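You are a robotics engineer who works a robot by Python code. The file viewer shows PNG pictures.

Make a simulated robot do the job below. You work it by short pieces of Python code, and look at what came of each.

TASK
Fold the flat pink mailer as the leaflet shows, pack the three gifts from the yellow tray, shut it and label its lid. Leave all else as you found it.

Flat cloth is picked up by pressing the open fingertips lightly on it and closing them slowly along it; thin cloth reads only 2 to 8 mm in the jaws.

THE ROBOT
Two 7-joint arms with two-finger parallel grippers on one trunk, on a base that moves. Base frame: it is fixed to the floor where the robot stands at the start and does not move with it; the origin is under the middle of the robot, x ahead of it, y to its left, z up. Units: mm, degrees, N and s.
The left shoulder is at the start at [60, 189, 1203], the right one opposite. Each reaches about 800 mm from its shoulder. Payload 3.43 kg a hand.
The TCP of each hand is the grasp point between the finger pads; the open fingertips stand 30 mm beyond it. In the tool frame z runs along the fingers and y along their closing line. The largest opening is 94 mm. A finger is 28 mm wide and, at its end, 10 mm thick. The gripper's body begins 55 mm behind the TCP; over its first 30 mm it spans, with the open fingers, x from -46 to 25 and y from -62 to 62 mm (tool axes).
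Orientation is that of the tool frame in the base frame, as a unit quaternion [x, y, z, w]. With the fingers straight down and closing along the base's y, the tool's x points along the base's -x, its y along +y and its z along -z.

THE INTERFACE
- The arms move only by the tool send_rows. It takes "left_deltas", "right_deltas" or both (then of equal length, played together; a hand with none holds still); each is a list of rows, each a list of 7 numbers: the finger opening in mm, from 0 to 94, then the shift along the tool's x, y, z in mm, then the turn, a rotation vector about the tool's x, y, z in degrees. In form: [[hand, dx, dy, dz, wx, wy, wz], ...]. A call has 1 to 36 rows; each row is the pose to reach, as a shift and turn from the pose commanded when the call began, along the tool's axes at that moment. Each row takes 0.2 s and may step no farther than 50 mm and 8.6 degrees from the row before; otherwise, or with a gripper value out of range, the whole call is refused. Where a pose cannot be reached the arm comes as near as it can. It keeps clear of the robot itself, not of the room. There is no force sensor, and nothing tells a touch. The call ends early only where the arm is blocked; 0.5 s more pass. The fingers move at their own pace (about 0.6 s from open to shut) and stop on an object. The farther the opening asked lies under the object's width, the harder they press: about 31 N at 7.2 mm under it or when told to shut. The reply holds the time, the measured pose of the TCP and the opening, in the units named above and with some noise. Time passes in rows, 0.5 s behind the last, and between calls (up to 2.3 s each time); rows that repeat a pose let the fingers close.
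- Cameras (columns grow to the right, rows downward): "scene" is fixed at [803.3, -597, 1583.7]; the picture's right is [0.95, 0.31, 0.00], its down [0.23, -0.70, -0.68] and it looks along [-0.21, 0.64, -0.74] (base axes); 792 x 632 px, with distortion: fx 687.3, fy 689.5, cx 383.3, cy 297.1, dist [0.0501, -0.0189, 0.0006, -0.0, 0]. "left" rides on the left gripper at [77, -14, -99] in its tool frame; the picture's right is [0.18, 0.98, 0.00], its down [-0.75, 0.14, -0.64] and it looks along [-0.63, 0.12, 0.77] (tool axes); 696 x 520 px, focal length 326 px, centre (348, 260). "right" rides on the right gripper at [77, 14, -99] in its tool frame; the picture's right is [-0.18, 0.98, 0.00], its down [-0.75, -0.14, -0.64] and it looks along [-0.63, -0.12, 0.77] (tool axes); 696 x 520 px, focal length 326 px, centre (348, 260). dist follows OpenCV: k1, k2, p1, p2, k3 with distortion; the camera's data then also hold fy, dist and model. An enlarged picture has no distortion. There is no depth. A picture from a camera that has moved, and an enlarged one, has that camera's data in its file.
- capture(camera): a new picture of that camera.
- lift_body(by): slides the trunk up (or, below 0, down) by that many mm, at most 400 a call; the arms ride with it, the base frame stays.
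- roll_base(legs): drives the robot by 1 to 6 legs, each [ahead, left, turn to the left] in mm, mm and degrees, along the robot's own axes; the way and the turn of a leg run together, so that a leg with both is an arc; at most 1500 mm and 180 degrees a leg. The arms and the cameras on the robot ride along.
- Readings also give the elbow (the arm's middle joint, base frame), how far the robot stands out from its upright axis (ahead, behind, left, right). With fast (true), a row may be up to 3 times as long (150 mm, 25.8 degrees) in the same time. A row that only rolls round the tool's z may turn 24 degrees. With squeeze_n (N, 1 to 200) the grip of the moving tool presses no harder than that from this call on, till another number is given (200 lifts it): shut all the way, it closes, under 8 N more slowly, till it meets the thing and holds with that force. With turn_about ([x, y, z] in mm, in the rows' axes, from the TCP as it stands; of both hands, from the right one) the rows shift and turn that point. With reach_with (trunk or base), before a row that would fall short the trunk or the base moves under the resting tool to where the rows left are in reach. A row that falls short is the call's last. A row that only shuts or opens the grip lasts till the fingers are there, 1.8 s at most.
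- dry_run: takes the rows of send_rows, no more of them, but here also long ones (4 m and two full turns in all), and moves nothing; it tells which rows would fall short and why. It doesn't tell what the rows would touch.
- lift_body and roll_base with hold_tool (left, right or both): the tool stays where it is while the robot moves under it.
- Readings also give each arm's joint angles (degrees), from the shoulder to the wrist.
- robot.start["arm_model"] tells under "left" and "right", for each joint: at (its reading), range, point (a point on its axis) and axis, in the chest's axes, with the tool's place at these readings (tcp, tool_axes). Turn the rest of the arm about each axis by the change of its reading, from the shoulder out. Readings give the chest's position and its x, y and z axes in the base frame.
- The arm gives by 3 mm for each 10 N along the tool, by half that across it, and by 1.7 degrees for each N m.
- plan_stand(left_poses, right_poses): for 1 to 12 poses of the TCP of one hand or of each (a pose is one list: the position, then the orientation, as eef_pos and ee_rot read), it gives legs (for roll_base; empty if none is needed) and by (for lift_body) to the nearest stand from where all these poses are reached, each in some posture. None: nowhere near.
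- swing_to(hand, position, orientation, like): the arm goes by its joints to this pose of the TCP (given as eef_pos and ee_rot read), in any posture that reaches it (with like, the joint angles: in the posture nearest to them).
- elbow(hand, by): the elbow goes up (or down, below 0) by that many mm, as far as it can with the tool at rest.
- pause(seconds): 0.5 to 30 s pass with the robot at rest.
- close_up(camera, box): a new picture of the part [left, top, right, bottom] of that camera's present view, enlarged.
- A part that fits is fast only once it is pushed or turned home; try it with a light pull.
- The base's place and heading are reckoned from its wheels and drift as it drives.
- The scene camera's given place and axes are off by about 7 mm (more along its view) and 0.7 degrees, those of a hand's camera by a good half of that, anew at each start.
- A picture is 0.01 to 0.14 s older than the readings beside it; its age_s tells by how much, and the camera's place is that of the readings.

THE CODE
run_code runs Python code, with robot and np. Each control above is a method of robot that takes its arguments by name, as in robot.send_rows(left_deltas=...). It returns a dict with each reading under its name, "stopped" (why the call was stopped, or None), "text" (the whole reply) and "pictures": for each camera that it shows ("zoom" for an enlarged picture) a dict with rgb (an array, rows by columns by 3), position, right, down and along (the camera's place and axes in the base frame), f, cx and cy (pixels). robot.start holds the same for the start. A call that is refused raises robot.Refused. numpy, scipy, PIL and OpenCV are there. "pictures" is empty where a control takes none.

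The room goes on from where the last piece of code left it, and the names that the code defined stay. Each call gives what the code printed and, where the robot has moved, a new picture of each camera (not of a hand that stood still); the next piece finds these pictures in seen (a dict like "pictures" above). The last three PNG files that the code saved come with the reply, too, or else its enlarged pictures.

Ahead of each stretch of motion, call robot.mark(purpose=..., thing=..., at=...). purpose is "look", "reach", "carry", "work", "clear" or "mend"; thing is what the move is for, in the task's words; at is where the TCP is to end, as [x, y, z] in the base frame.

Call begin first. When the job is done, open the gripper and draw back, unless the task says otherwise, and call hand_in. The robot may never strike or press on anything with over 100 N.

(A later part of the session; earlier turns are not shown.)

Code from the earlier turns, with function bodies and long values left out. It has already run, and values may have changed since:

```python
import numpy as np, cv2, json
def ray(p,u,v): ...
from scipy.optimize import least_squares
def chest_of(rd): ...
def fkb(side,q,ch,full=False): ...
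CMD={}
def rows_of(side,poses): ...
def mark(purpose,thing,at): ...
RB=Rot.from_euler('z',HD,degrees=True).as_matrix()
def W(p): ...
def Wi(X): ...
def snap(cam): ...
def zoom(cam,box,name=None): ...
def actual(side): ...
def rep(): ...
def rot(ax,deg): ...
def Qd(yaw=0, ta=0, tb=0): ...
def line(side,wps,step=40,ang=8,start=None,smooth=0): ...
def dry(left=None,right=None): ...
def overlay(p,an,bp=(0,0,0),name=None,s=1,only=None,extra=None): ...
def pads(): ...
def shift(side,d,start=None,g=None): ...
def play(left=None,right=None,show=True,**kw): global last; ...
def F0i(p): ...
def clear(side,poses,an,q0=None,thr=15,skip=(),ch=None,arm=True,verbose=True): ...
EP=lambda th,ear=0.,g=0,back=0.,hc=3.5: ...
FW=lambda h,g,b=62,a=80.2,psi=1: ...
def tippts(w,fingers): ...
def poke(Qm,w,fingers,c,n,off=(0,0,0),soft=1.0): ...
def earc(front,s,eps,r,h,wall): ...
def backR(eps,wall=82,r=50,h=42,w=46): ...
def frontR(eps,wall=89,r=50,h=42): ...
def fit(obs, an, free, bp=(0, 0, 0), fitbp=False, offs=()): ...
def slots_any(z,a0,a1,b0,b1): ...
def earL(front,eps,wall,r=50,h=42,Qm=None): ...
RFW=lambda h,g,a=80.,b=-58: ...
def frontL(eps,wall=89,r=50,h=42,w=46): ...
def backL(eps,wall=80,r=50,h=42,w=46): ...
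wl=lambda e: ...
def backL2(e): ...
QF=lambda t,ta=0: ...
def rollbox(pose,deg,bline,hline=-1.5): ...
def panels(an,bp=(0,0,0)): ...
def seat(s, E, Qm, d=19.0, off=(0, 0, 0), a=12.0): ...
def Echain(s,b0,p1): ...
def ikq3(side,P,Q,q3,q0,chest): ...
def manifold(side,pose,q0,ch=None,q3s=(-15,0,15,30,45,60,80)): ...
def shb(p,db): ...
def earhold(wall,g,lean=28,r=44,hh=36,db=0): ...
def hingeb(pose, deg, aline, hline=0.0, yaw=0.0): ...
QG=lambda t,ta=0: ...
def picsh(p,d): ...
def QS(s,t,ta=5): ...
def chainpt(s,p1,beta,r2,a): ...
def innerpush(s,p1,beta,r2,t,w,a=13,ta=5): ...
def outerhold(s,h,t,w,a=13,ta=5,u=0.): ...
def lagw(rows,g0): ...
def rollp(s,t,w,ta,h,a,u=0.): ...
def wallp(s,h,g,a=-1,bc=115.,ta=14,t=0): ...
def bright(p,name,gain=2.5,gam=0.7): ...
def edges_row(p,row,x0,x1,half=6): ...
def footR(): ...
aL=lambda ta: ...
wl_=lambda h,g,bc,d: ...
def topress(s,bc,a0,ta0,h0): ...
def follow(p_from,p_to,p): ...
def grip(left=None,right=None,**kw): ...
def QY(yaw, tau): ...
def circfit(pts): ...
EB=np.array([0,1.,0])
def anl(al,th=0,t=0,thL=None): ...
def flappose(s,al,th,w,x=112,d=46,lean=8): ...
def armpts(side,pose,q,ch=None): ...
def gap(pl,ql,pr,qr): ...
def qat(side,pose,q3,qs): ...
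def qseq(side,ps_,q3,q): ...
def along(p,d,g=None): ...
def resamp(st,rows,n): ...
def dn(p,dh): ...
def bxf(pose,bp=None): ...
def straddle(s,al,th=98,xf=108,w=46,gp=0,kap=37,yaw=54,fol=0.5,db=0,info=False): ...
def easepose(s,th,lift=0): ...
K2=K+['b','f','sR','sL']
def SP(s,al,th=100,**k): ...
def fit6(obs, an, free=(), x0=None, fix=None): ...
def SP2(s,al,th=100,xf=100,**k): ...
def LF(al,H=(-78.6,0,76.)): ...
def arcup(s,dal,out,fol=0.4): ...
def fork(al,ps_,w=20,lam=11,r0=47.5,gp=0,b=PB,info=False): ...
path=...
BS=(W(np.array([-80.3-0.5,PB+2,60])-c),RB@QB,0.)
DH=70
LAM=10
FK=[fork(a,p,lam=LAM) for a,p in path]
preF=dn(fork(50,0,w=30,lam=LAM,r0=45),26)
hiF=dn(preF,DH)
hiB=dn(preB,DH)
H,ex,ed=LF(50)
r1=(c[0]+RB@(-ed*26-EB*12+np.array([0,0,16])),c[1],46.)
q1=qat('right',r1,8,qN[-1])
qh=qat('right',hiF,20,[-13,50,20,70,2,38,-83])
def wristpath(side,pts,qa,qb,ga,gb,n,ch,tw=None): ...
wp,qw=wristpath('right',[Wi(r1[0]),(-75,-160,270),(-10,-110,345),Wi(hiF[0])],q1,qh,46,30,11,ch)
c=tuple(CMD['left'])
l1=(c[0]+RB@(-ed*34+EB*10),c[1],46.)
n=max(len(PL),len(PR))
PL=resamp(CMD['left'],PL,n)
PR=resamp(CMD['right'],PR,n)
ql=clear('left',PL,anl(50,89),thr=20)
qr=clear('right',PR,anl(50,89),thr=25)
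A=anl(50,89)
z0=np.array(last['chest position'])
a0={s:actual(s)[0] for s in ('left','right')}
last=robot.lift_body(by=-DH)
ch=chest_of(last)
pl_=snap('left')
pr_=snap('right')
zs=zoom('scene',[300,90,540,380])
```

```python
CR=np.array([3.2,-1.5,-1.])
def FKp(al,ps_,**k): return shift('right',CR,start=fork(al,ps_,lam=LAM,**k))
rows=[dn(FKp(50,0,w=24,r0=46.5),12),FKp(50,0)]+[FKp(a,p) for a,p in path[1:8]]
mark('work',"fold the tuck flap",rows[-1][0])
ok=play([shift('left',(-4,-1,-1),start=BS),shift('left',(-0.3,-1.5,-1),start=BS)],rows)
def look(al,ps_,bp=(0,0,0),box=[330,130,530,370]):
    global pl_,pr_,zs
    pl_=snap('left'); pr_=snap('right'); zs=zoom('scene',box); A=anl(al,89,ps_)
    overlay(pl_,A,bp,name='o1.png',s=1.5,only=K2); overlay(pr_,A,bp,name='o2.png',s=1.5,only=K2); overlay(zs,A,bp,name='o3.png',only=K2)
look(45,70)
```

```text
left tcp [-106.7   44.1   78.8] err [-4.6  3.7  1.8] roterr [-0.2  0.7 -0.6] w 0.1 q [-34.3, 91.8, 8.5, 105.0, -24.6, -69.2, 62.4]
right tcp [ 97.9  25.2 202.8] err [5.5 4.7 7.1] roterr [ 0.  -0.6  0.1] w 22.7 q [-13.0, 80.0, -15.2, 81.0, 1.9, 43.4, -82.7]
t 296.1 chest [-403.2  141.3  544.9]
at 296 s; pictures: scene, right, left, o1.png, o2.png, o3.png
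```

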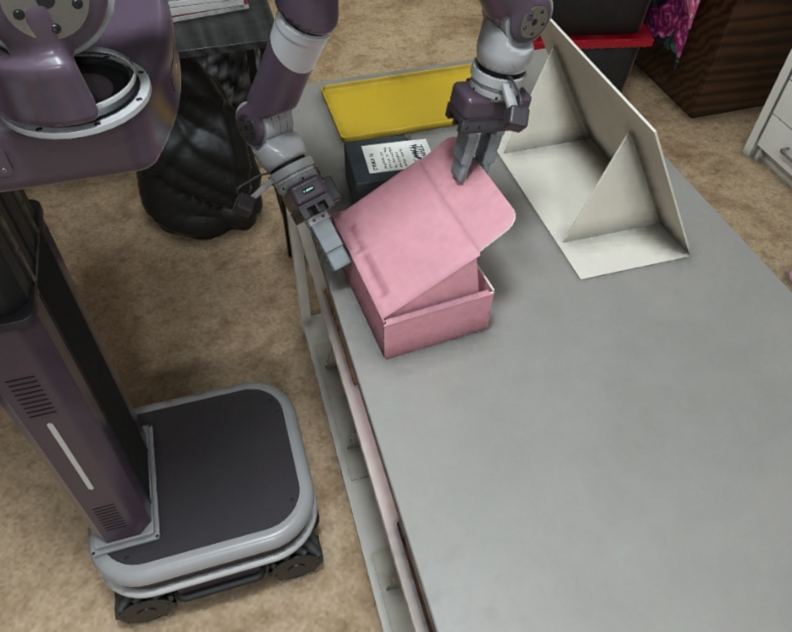

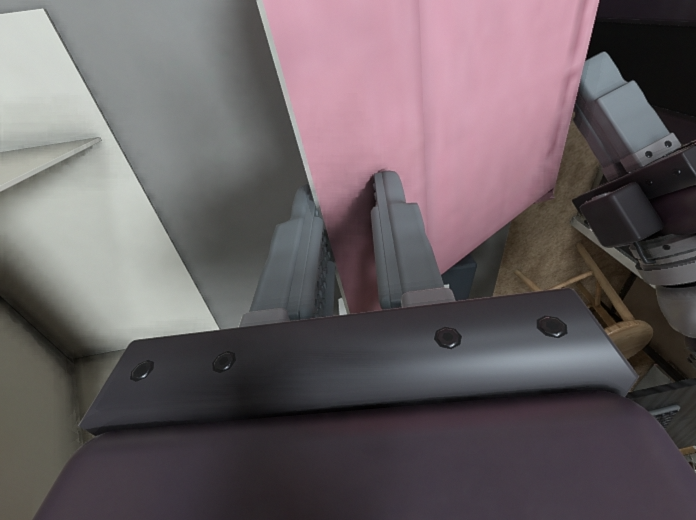

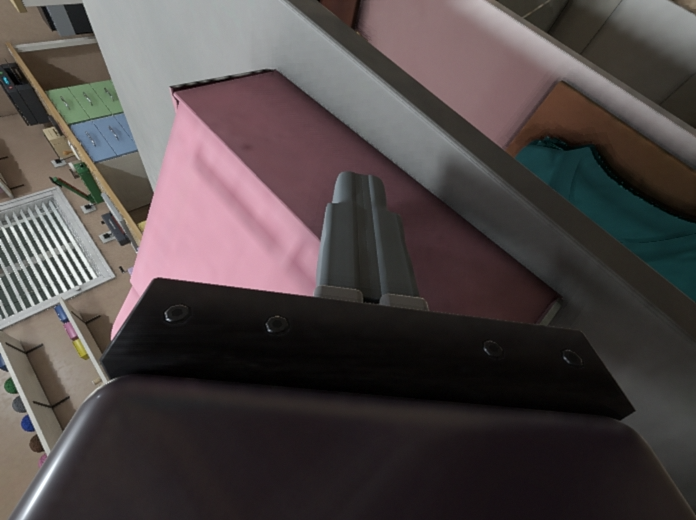

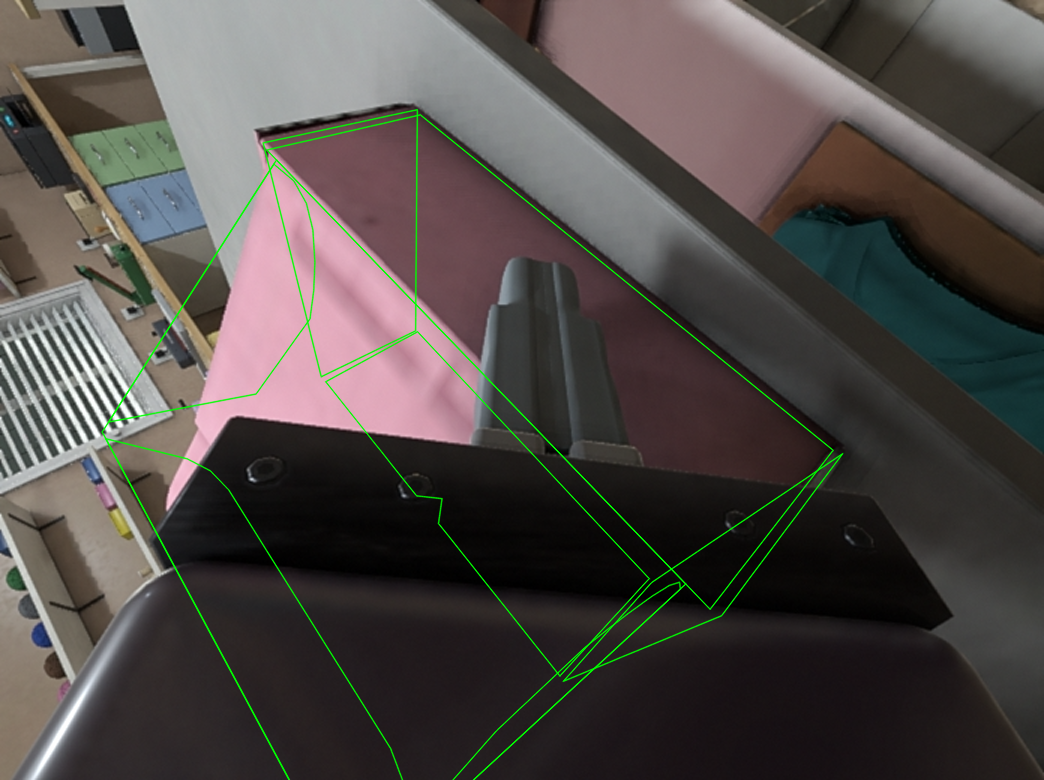

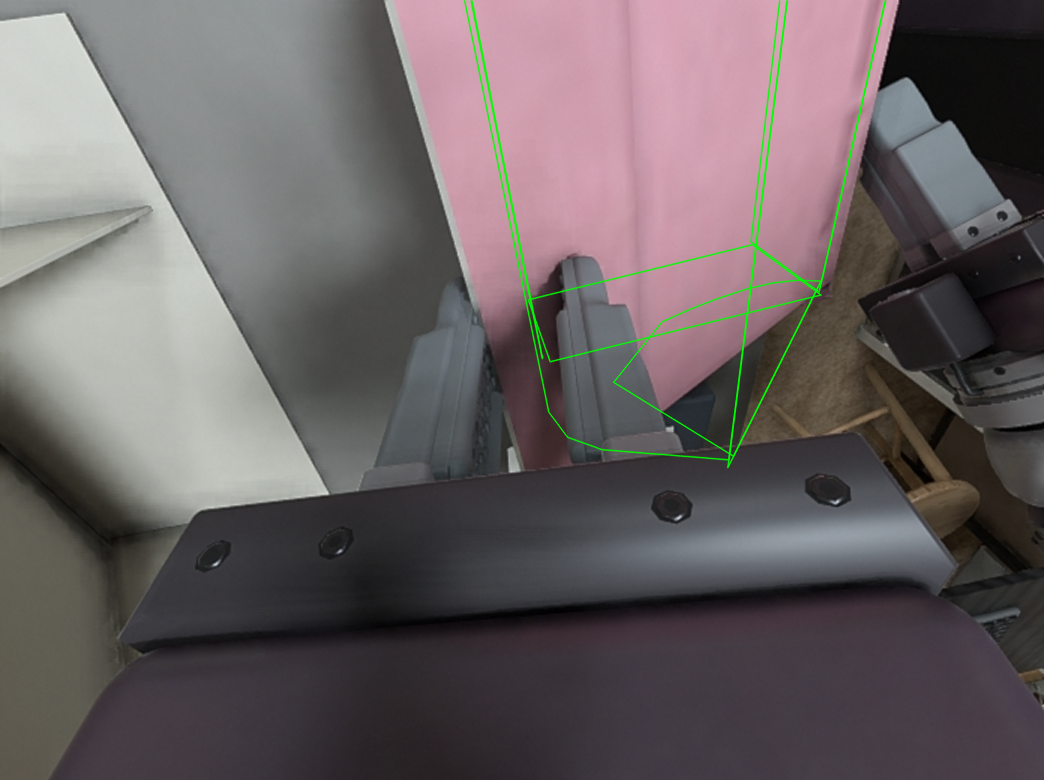

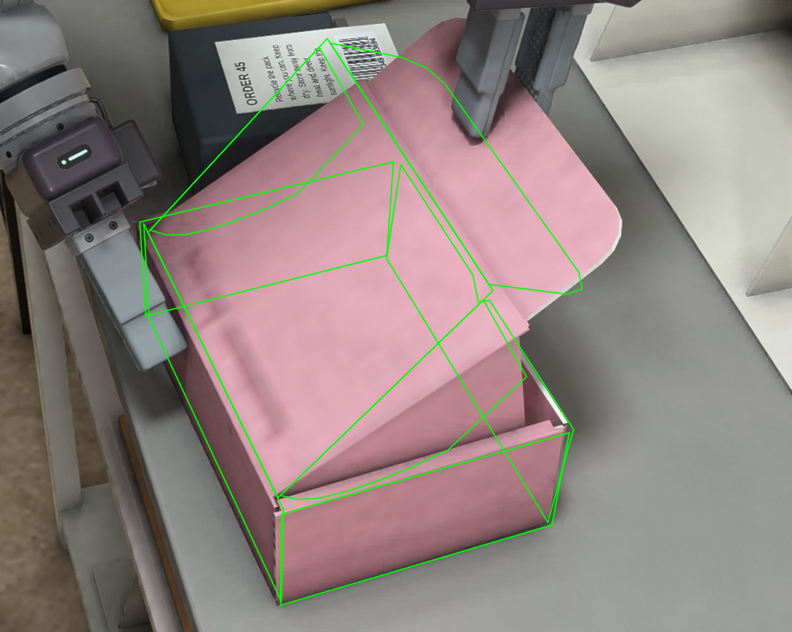

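```python
z1=zoom('scene',[420,160,540,280],'z1.png')
z2=zoom('right',[260,120,460,320],'z2.png')
z3=zoom('scene',[350,240,510,370],'z3.png')
```

```text
at 296 s; pictures: z1.png, z2.png, z3.png
```

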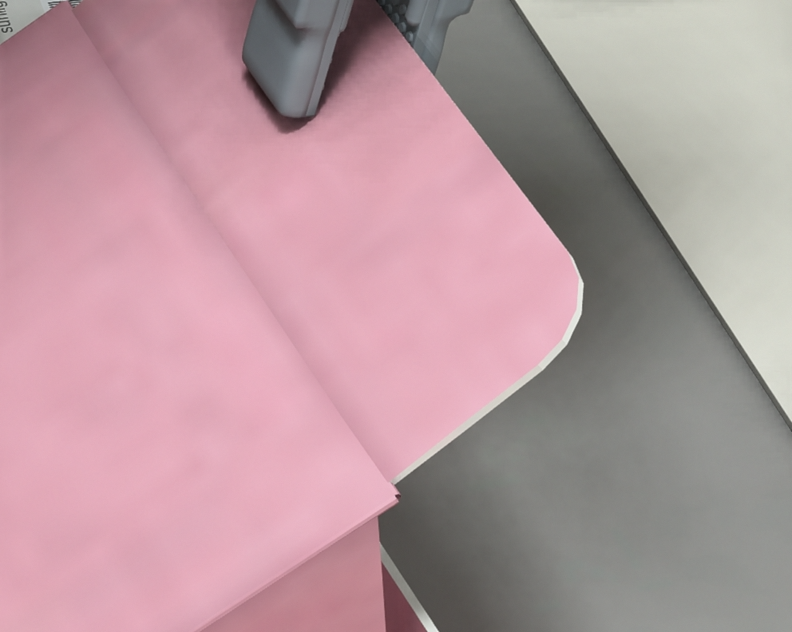

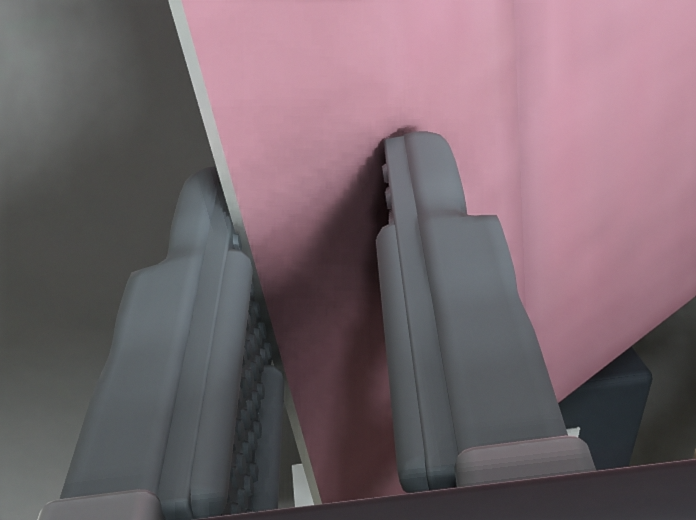

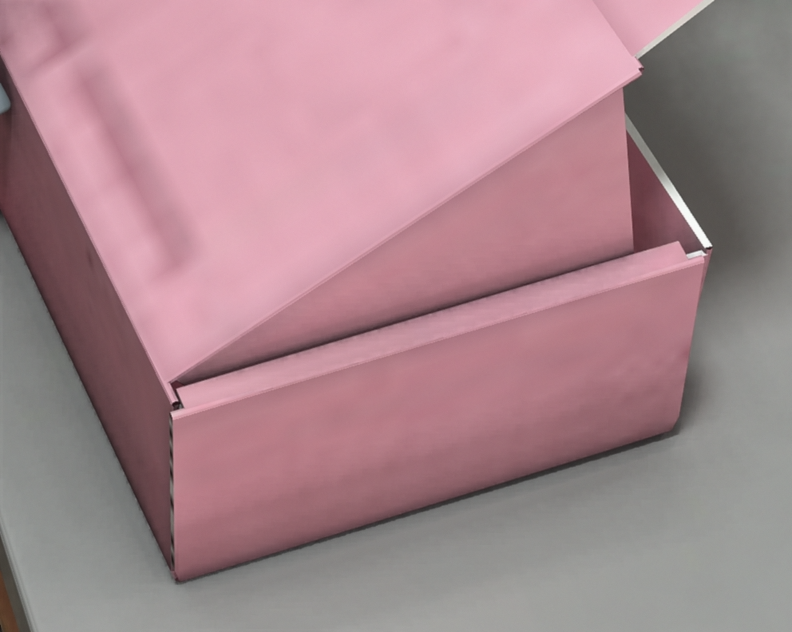

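```python
obs=[(z3,(-80.3,-119.5,-1),176,581),(z3,(80.3,-119.5,-1),679,431),(z3,(-80.3,-120.5,76),173,415),(z3,('b',2),176,404),(z3,('lid',2),641,68),(z1,('lid',2),398,495),(z1,('f',5),0,0)][:-1]
x=fit6(obs,anl(28,89,0),free=('b','lid'),fix=[.01,.3,1,.3,2,5]); print('alpha',180-x[6]-x[7])
def rake(al,ps_,lb,s=16,gp=0,b=16.,side=10,info=False):
    H,ex,ed=LF(al); f=np.radians(al-ps_); E=H+153.5*ex+67*np.array([np.cos(f),0,np.sin(f)])+b*EB
    Qm=rot('b',-lb)@rot('a',side)@Qd(90); sg=1 if Qm[0,1]<0 else -1
    P=E-Qm@np.array([0,sg*(11.5+gp),30-s])
    if info: print(al,ps_,lb,'edge',E.round(),'tcp',P.round(),'gamma',90+al-ps_-lb)
    return (W(P),RB@Qm,0.)
rp=[(45,0,66),(40,7,64),(36,15,60),(35,25,55),(35,35,49),(36,45,43),(36,55,35),(37,65,27),(38,75,18),(39,85,9),(40,93,2),(40,100,-5)]
RK=[rake(*r,info=True) for r in rp]
clear('right',RK,[anl(a,89,p) for a,p,_ in rp],thr=20,arm=False)
qr=qseq('right',RK,10,[-13,70,10,110,0,-80,-85]); print(np.round(qr))
qL=np.array(last['left_joint angles']); print(gap([CMD['left']],[qL],RK,qr))
```

```text
abh,yaw,pitch,roll [-1.2  2.4  0.5 -0.2 -0.5 -0. ] {'b': np.float64(90.7), 'lid': np.float64(60.9)} res [-0.1  0.4 -0.7  0.6  1.   0.1  0.5 -1.1 -0.3  0.2 -0.4  0.3]
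alpha 28.411997436423384
45 0 66 edge [ 77.  16. 232.] tcp [ 69.  14. 248.] gamma 69
40 7 64 edge [ 95.  16. 211.] tcp [ 88.  14. 228.] gamma 59
36 15 60 edge [108.  16. 190.] tcp [102.  14. 207.] gamma 51
35 25 55 edge [113.  16. 176.] tcp [108.  14. 193.] gamma 45
35 35 49 edge [114.  16. 164.] tcp [111.  14. 182.] gamma 41
36 45 43 edge [112.  16. 156.] tcp [111.  14. 174.] gamma 38
36 55 35 edge [109.  16. 144.] tcp [110.  14. 162.] gamma 36
37 65 27 edge [103.  16. 137.] tcp [107.  14. 154.] gamma 35
38 75 18 edge [ 96.  16. 130.] tcp [103.  14. 147.] gamma 35
39 85 9 edge [ 87.  16. 124.] tcp [ 96.  14. 140.] gamma 35
40 93 2 edge [ 79.  16. 121.] tcp [ 90.  14. 135.] gamma 35
40 100 -5 edge [ 72.  16. 117.] tcp [ 85.  14. 129.] gamma 35
right 12 rows; near: {('fing', 't'): (-1.5, 4), ('body', 'lid'): (7.7, 7), ('body', 't'): (7.8, 9)} 
[[ -11.   70.   10.  121.   -4.  -87.  -87.]
 [ -11.   72.   10.  115.   -4.  -81.  -87.]
 [ -10.   73.   10.  110.   -5.  -73.  -86.]
 [ -10.   72.   10.  107.   -6.  -65.  -84.]
 [ -10.   71.   10.  104.   -7.  -55.  -82.]
 [  -9.   70.   10.  102.   -9.  -46.  -80.]
 [  -9.   69.   10.   98.  -13.  -34.  -75.]
 [  -9.   69.   10.   94.  -21.  -22.  -66.]
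 [  -9.   70.   10.   88.  -53.  -11.  -33.]
 [  -8.   71.   10.   81. -129.  -12.   44.]
 [  -8.   73.   10.   75. -152.  -21.   67.]
 [  -8.   76.   10.   68. -160.  -32.   77.]]
[46. 49. 52. 55. 60. 64. 69. 75. 80. 82. 79. 74.]
at 296 s; pictures: none, as the robot has not moved
```

```python
sides=[10,10,8,6,4.5,3.5,2.5,2,1.7,1.5,1.5,1.5]
RK=[rake(*r,side=sd_) for r,sd_ in zip(rp,sides)]
qr=qseq('right',RK,10,[-13,70,10,110,0,-80,-85]); print(np.round(qr)[:,4:].tolist()); print(gap([CMD['left']],[qL],RK,qr))
def Rp(a,h,lam,w,side=0,b=19): return (W((a,b,h)),RB@rot('b',lam)@rot('a',side)@Qd(90),float(w))
preK=rake(45,0,66,gp=20)
U=[Rp(103,203,10,32,b=20.5),Rp(108,224,5,40,b=20.5),Rp(97,250,-3,40,1)]
U+=line('right',[Rp(88,274,-14,34,2),Rp(82,280,-38,16,5,b=16),preK],step=25,ang=8,start=U[-1],smooth=10)
print(np.round([np.r_[Wi(p[0]),p[2]] for p in U]))
clear('right',U[3:],anl(46,89,0),thr=25,arm=False)
print(robot.dry_run(right_deltas=rows_of('right',U+RK))['text'])
mark('mend',"free the jammed tuck flap and take its edge with the back of the fingers",preK[0])
ok=play(None,U)
look(46,0,box=[320,90,540,370])
```

```text
[[-4.0, -87.0, -87.0], [-4.0, -81.0, -87.0], [-2.0, -73.0, -86.0], [1.0, -64.0, -86.0], [3.0, -55.0, -86.0], [4.0, -45.0, -86.0], [5.0, -32.0, -87.0], [6.0, -20.0, -88.0], [11.0, -5.0, -92.0], [1.0, 9.0, -83.0], [4.0, 20.0, -85.0], [4.0, 32.0, -86.0]]
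[46. 49. 44. 41. 40. 41. 44. 50. 57. 62. 62. 56.]
[[103.  20. 203.  32.]
 [108.  20. 224.  40.]
 [ 97.  19. 250.  40.]
 [ 91.  19. 267.  36.]
 [ 87.  18. 275.  30.]
 [ 85.  17. 277.  24.]
 [ 83.  16. 279.  19.]
 [ 81.  16. 278.  13.]
 [ 80.  15. 274.   9.]
 [ 79.  14. 270.   4.]
 [ 78.  14. 266.   0.]]
right 8 rows; near: {('fing', 't'): (-1.5, 0)} 
right hand would fall short: row 21, 22, 23 (row 21: the arm can't take that pose from this posture; short by 4.0 mm and 5.0 degrees; another posture of the arm reaches the last pose; with reach_with the robot looks for a place from which the rows are in reach)
left tcp [-101.9   42.8   80.2] err [0.2 2.3 3.2] roterr [-0.2  0.1 -0.3] w 0.1 q [-34.2, 91.8, 8.3, 104.7, -24.1, -69.3, 62.3]
right tcp [ 73.3  15.2 266.7] err [-4.2  1.7  0.4] roterr [-0.1  0.2 -0.1] w 0.0 q [-11.6, 66.0, 9.7, 123.9, -3.0, -85.9, -86.7]
t 298.8 chest [-403.7  141.   544.8]
at 299 s; pictures: scene, right, left, o1.png, o2.png, o3.png
```

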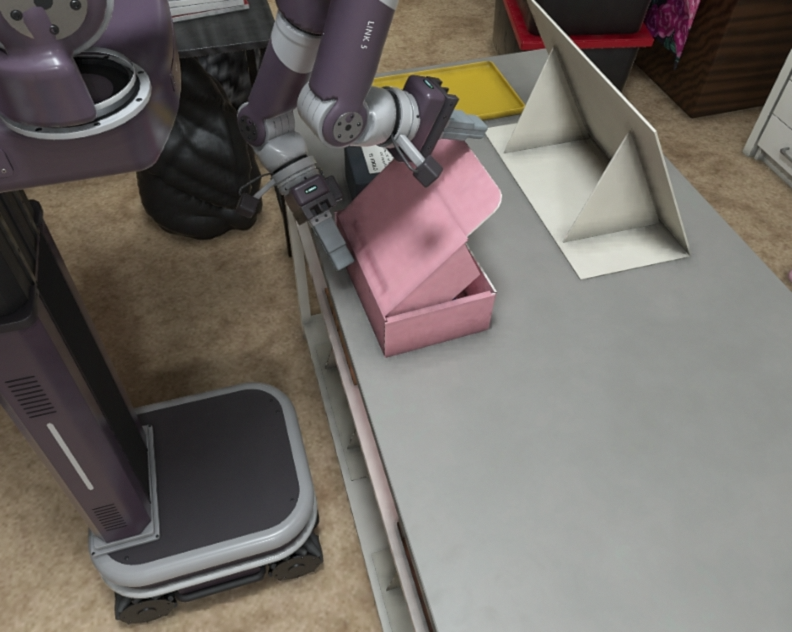

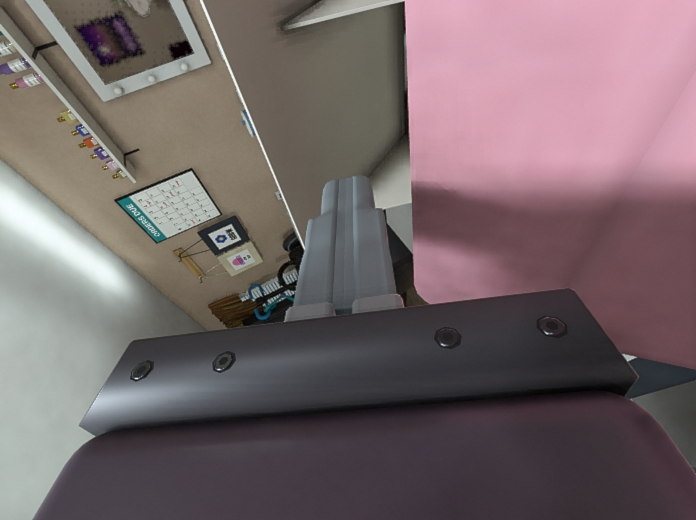

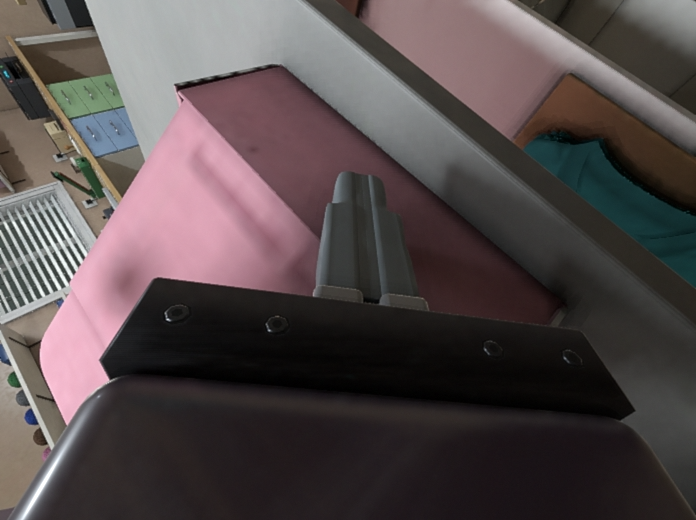

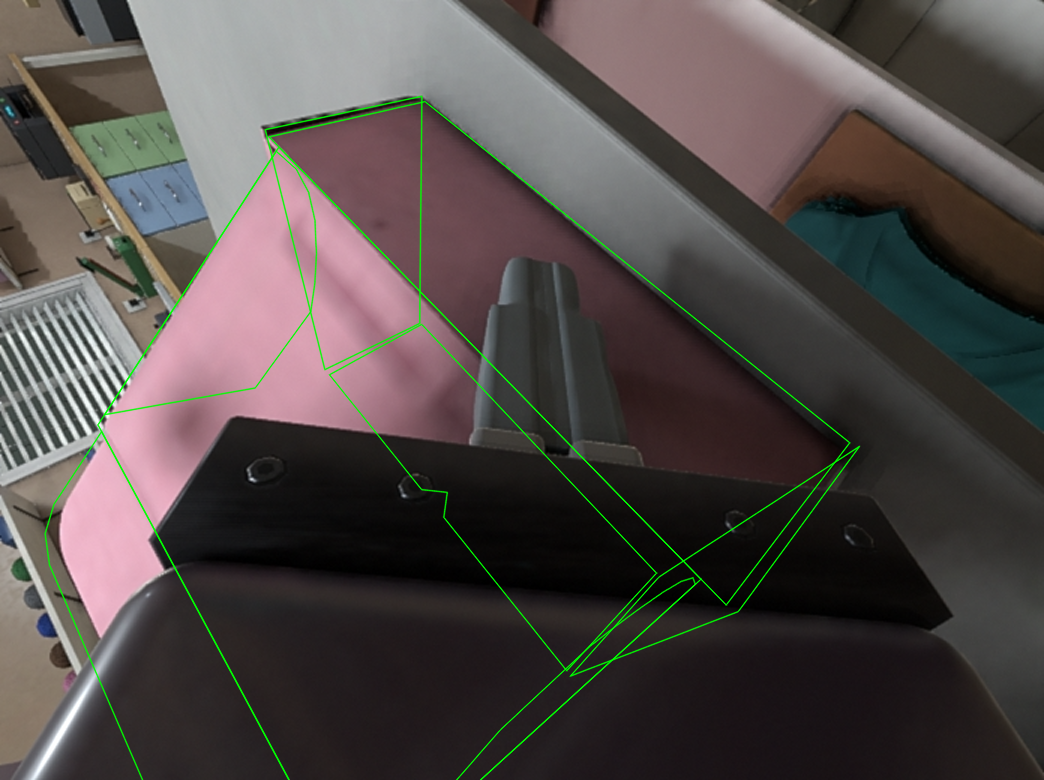

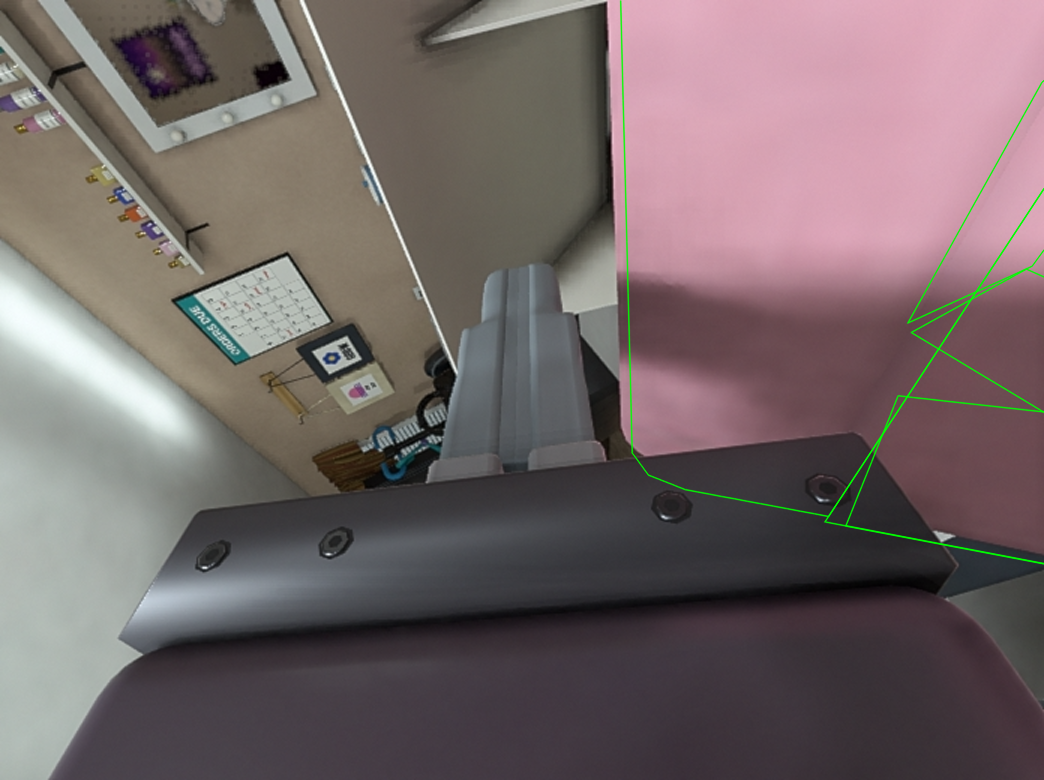

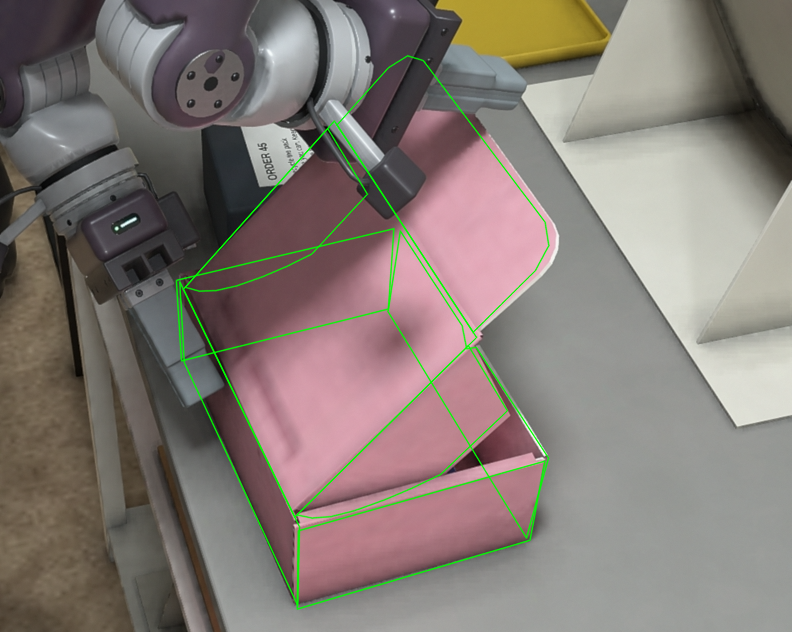

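```python
z1=zoom('scene',[420,150,540,270],'z1.png'); z3=zoom('scene',[350,240,510,370],'z3.png')
CR=np.array([4.5,-1.,0.])
def RKp(al,ps_,lb,**k): return shift('right',CR,start=rake(al,ps_,lb,**k))
for sds in (sides,[10,10,8,6,4.5,3,2,1,0,0,0,0],[10,10,8,6,5,4,3,3,3,3,3,3],[10,10,8,5,2,0,-2,-4,-5,-5,-5,-5]):
    RK=[RKp(*r,side=sd_) for r,sd_ in zip(rp,sds)]
    print(robot.dry_run(right_deltas=rows_of('right',RK))['text'])
    print(robot.dry_run(right_deltas=rows_of('right',resamp(CMD['right'],RK,24)))['text'])
overlay(z1,anl(45,89,2),(1.5,1,0),name='o1.png',only=['lid','t','dR'])
```

```text
every row is in reach
every row is in reach
right hand would fall short: row 10, 11, 12 (row 10: the arm can't take that pose from this posture; short by 6.0 mm and 6.0 degrees; another posture of the arm reaches the last pose; with reach_with the robot looks for a place from which the rows are in reach)
right hand would fall short: row 20, 21, 22, 23, 24 (row 20: the arm can't take that pose from this posture; short by 6.0 mm and 6.0 degrees; another posture of the arm reaches the last pose; with reach_with the robot looks for a place from which the rows are in reach)
every row is in reach
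every row is in reach
right hand would fall short: row 10, 11, 12 (row 10: joint 7 at its end (1 is at the shoulder); short by 6.0 mm and 6.0 degrees; another posture of the arm reaches the last pose; with reach_with the robot looks for a place from which the rows are in reach)
right hand would fall short: row 20, 21, 22, 23, 24 (row 20: joint 7 at its end (1 is at the shoulder); short by 6.0 mm and 6.0 degrees; another posture of the arm reaches the last pose; with reach_with the robot looks for a place from which the rows are in reach)
at 299 s; pictures: scene, z1.png, z3.png, o1.png
```

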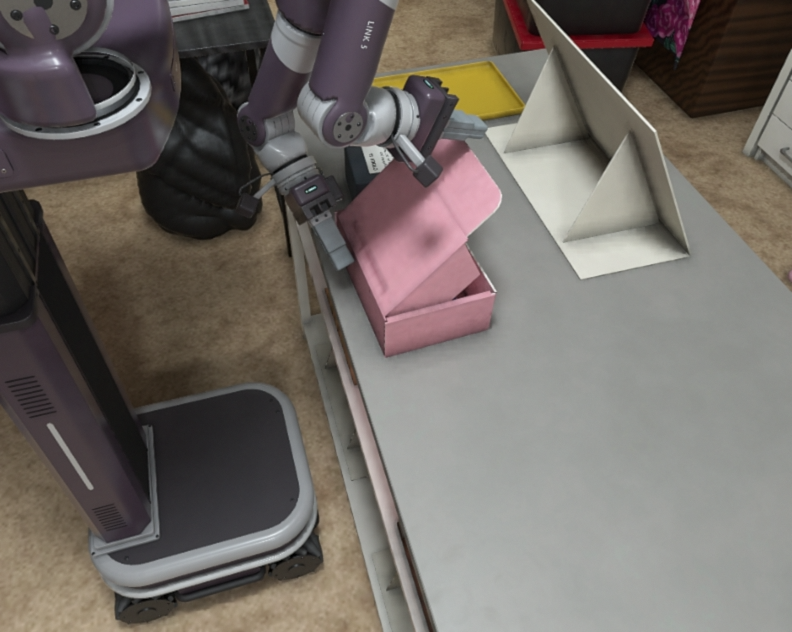

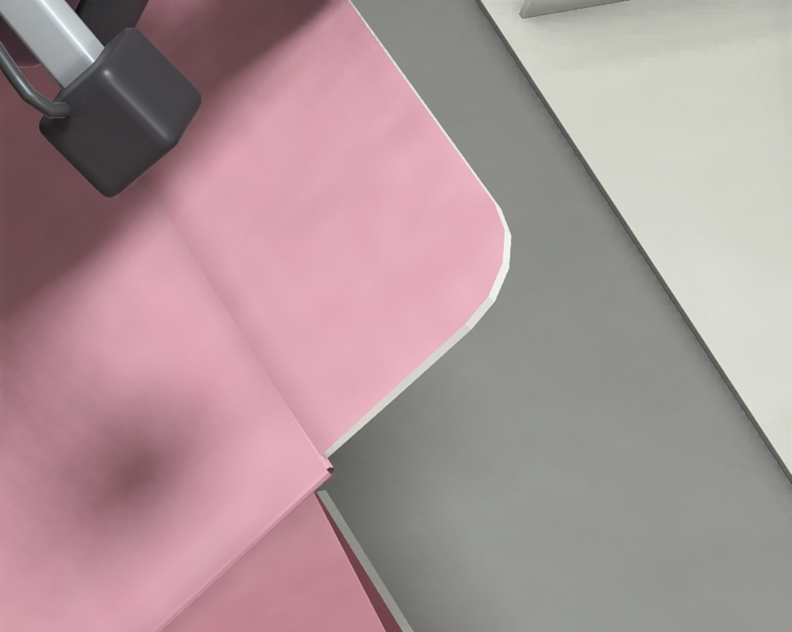

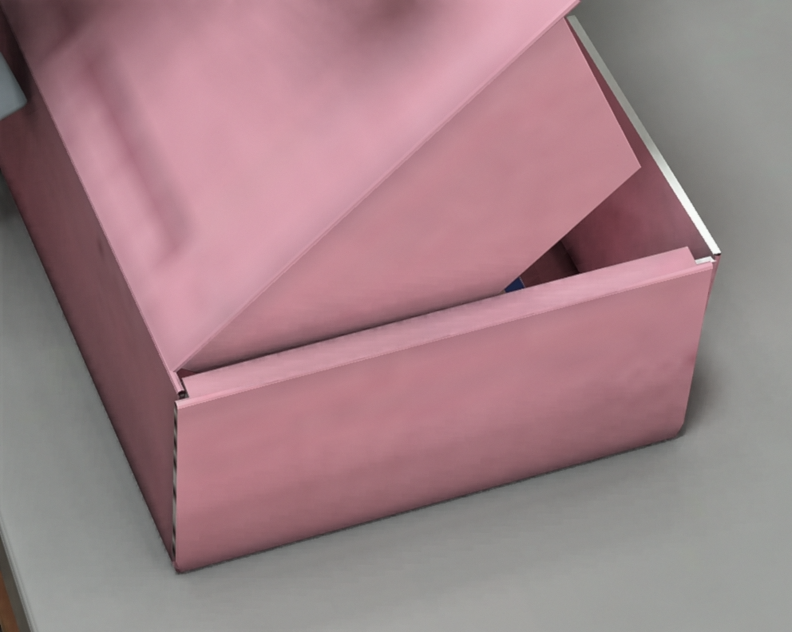

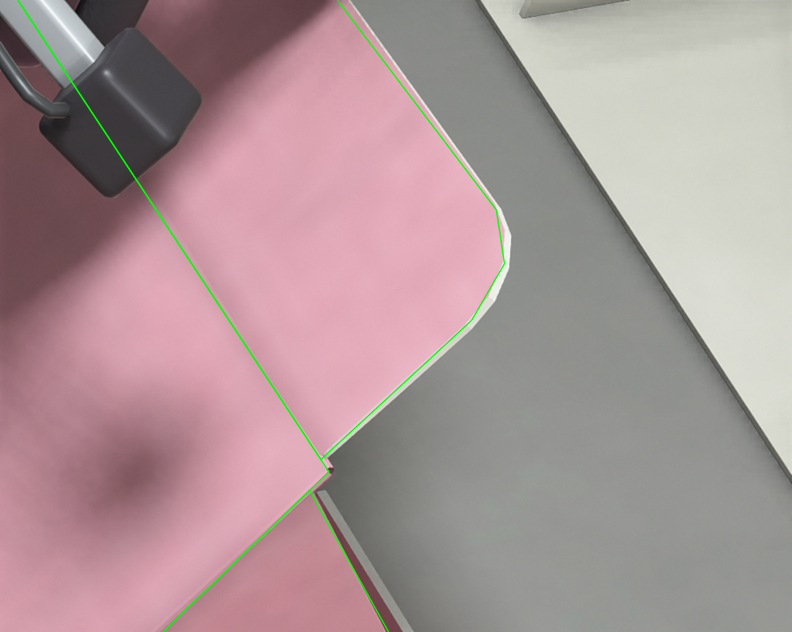

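```python
sds=[10,10,8,6,5,4,3,3,3,3,3,3]
CR=np.array([5.5,-1.,0.])
RK=[RKp(*r,side=sd_) for r,sd_ in zip(rp,sds)]
mark('work',"fold the tuck flap",RK[4][0])
ok=play(None,RK[:5])
look(35,35,(1.5,1,0),box=[320,110,540,370])
```

```text
left tcp [-103.3   45.    79.5] err [-1.2  4.5  2.5] roterr [-0.3  0.3 -0.3] w 0.1 q [-34.3, 91.8, 8.4, 104.8, -24.2, -69.3, 62.3]
right tcp [116.9  16.7 183.5] err [0.3 2.9 1.7] roterr [-0.1 -0.6 -0.1] w 0.0 q [-13.0, 74.1, 3.8, 107.6, 2.3, -55.4, -85.6]
t 300.2 chest [-403.4  141.6  544.8]
at 300 s; pictures: scene, right, o1.png, o2.png, o3.png
```

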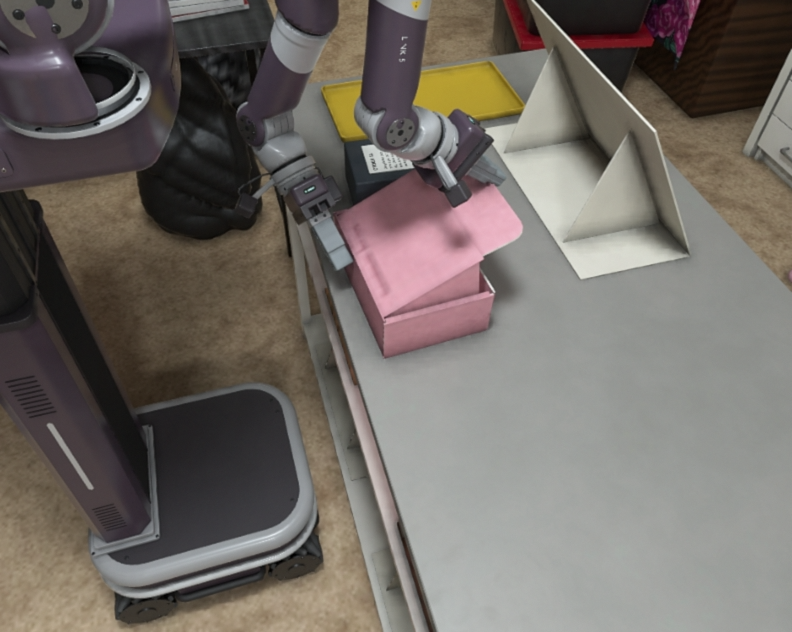

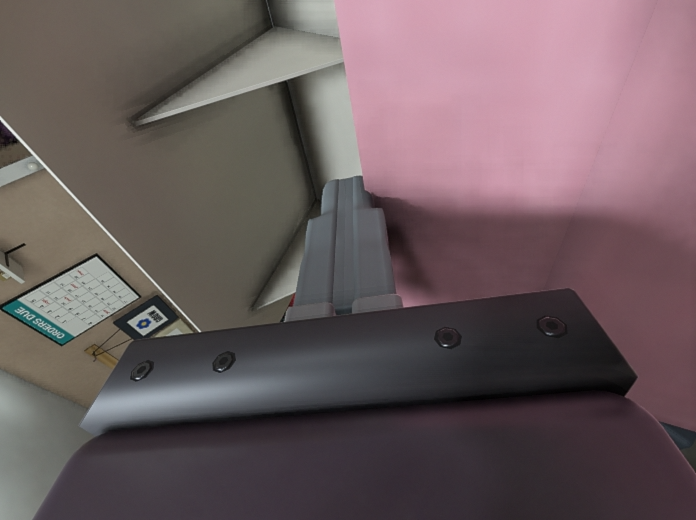

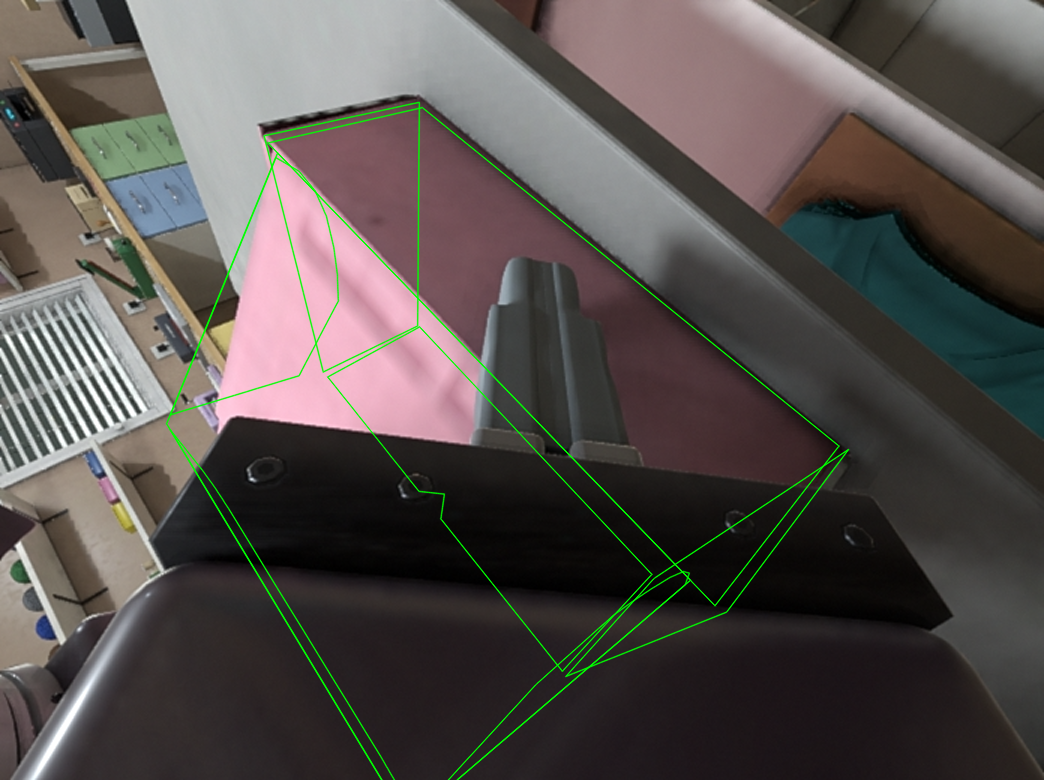

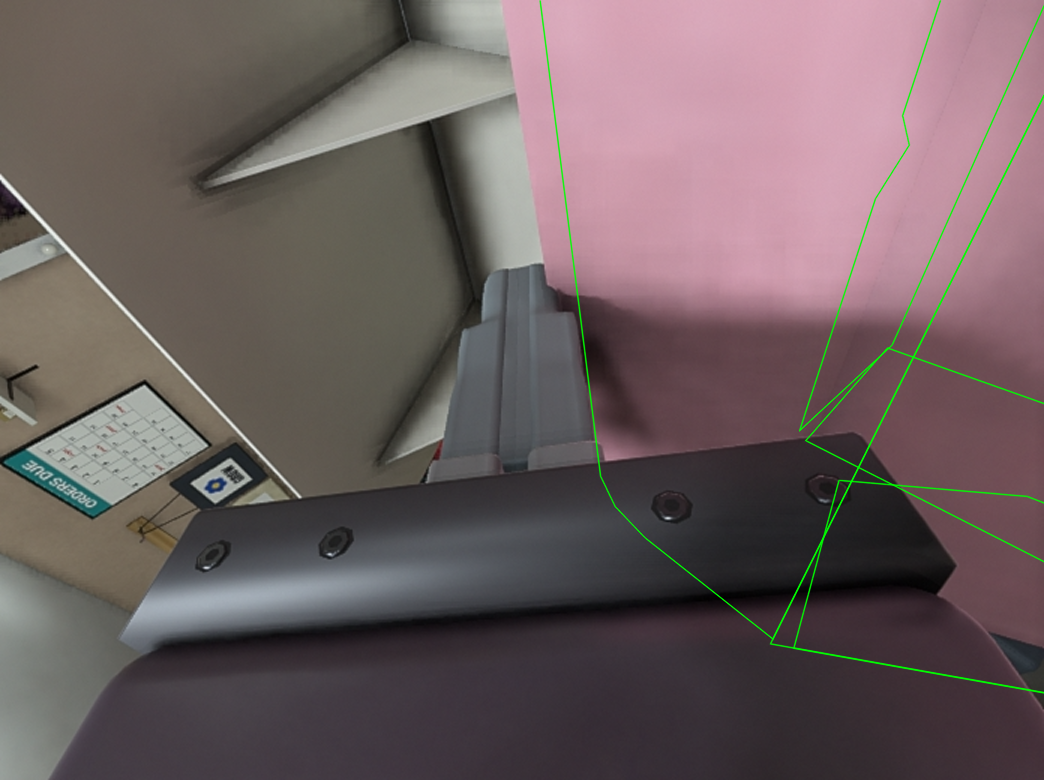

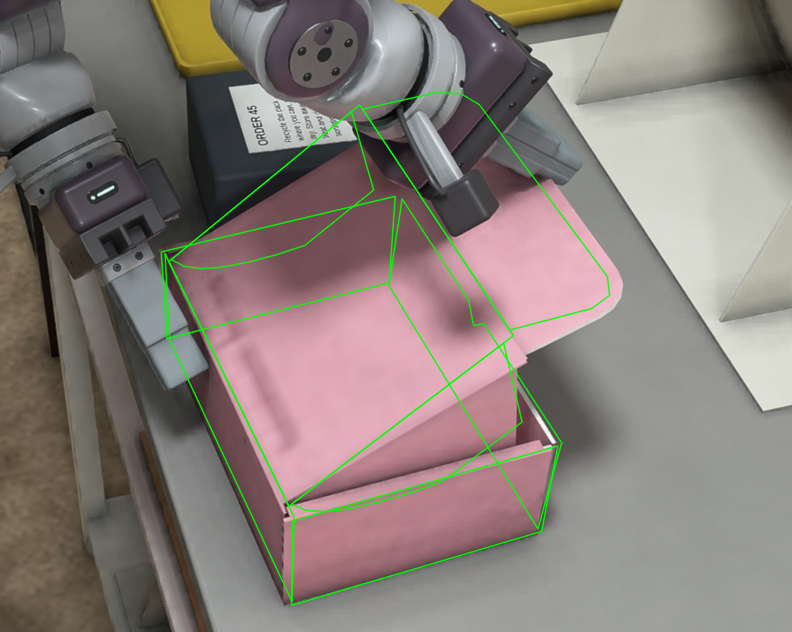

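```python
z1=zoom('scene',[430,180,550,300],'z1.png'); z3=zoom('scene',[350,240,510,370],'z3.png'); z2=zoom('right',[290,150,430,290],'z2.png')
```

```text
at 300 s; pictures: z1.png, z3.png, z2.png
```

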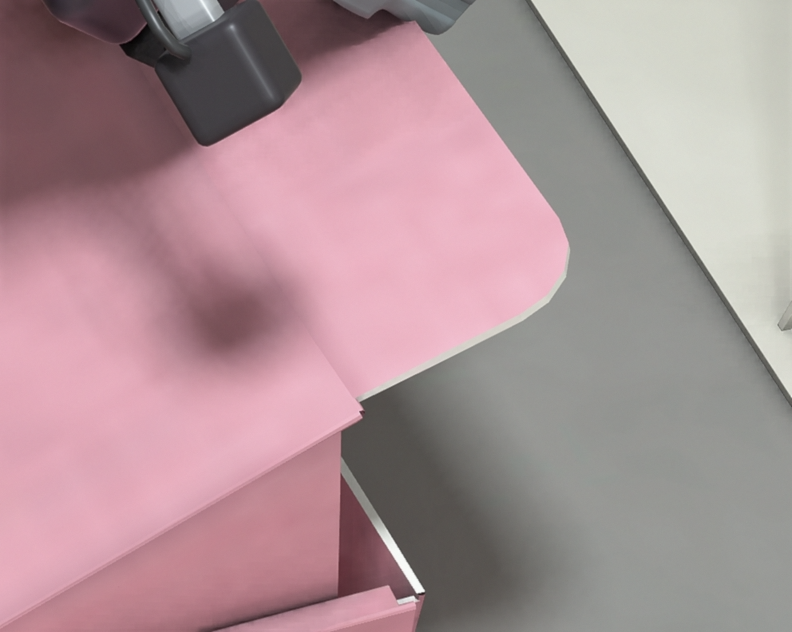

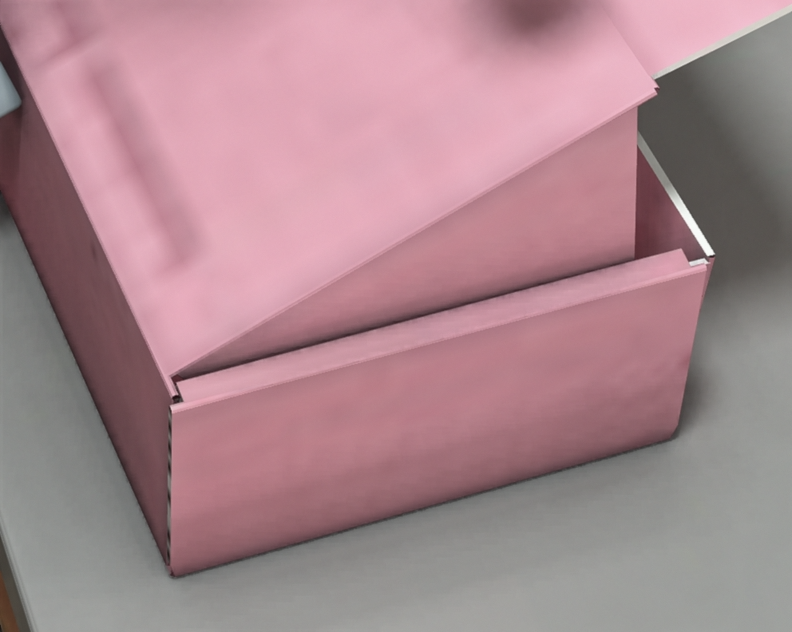

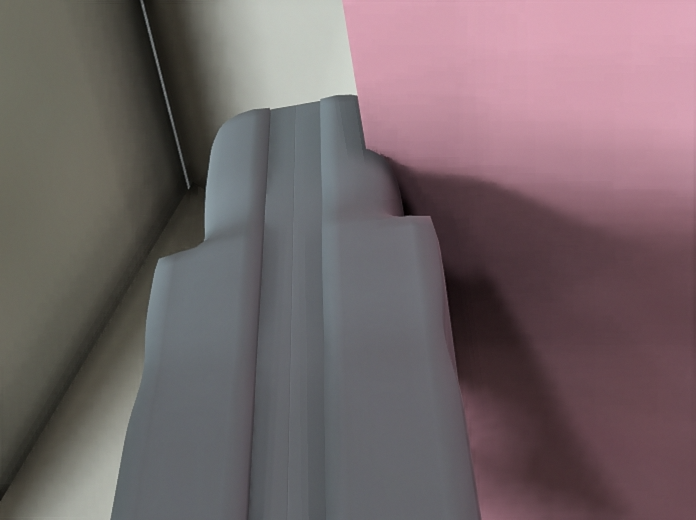

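```python
obs=[(z3,(-80.3,-119.5,-1),172,576),(z3,(80.3,-119.5,-1),677,436),(z3,(-80.3,-120.5,76),171,407),(z3,('b',2),175,398),(z3,('lid',2),657,89),(z1,('lid',2),362,412),(z1,('f',5),422,593),(z1,('t',6),520,316),(z1,('t',4),559,217)]
x=fit6(obs,anl(28,89,0),free=('b','lid','t'),fix=[.01,.3,1,.3,.5,5]); print('alpha',180-x[6]-x[7]-x[4],'psi',x[8])
P,Q=actual('right')
for u,v in ((366,149),(400,180),(403,215),(430,216),(322,100)):
    o,d=ray(z2,u,v); o=Q.T@(o-P); d=Q.T@d; print((o+d*(13.9-o[0])/d[0]).round(1))
al=180-x[6]-x[7]-x[4]; H,ex,ed=LF(al); f=np.radians(al-x[8]); E=H+[x[0],0,1]+153.5*ex+68.5*np.array([np.cos(f),0,np.sin(f)])+3*EB; print(E,Q.T@(W(E)-P))
```

```text
abh,yaw,pitch,roll [ 0.7  3.   0.2 -1.3 -0.4 -0. ] {'b': np.float64(91.1), 'lid': np.float64(64.3), 't': np.float64(3.0)} res [-0.2  0.4 -0.1  0.2  0.4  0.8  0.2 -1.1 -0.9  0.5 -0.8  0.6  0.2 -0.3  1.1 -1.6  0.1  0.8]
alpha 25.027120308669986 psi 3.03477274581097
[13.9  7.6 16.9]
[13.9 10.7  9.3]
[13.9 10.7  2.7]
[13.9 13.2  1.7]
[13.9  3.  30. ]
[124.7   3.  167.6] [15.   7.1 15.1]
at 300 s; pictures: none, as the robot has not moved
```

```python
CR=np.array([3.0,-2.,-0.5])
rows=[RKp(25,14,47,gp=-4,side=4.5),RKp(27,26,45,gp=-4,side=4),RKp(29,36,44,gp=-4,side=4),RKp(30,43,41,gp=-4,side=4)]
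print(np.round([Wi(p[0]) for p in rows]),Wi(CMD['right'][0]))
mark('work',"fold the tuck flap",rows[-1][0])
ok=play(None,rows)
look(30,43,(0.5,2,-1),box=[320,130,540,370])
```

```text
[[124.  13. 168.]
 [124.  13. 162.]
 [121.  13. 157.]
 [119.  13. 153.]] [116.7  13.8 181.9]
left tcp [-107.    44.2   77.9] err [-4.9  3.7  0.9] roterr [-0.2  0.7 -0.9] w 0.1 q [-34.2, 91.8, 8.5, 105.0, -24.7, -69.2, 62.4]
right tcp [122.5  15.4 154.1] err [3.4 2.4 1.5] roterr [ 0.1 -1.  -0.4] w 0.0 q [-13.0, 77.2, 1.7, 101.6, 3.4, -42.9, -85.5]
t 301.4 chest [-403.7  141.4  544.8]
at 301 s; pictures: scene, right, left, o1.png, o2.png, o3.png
```

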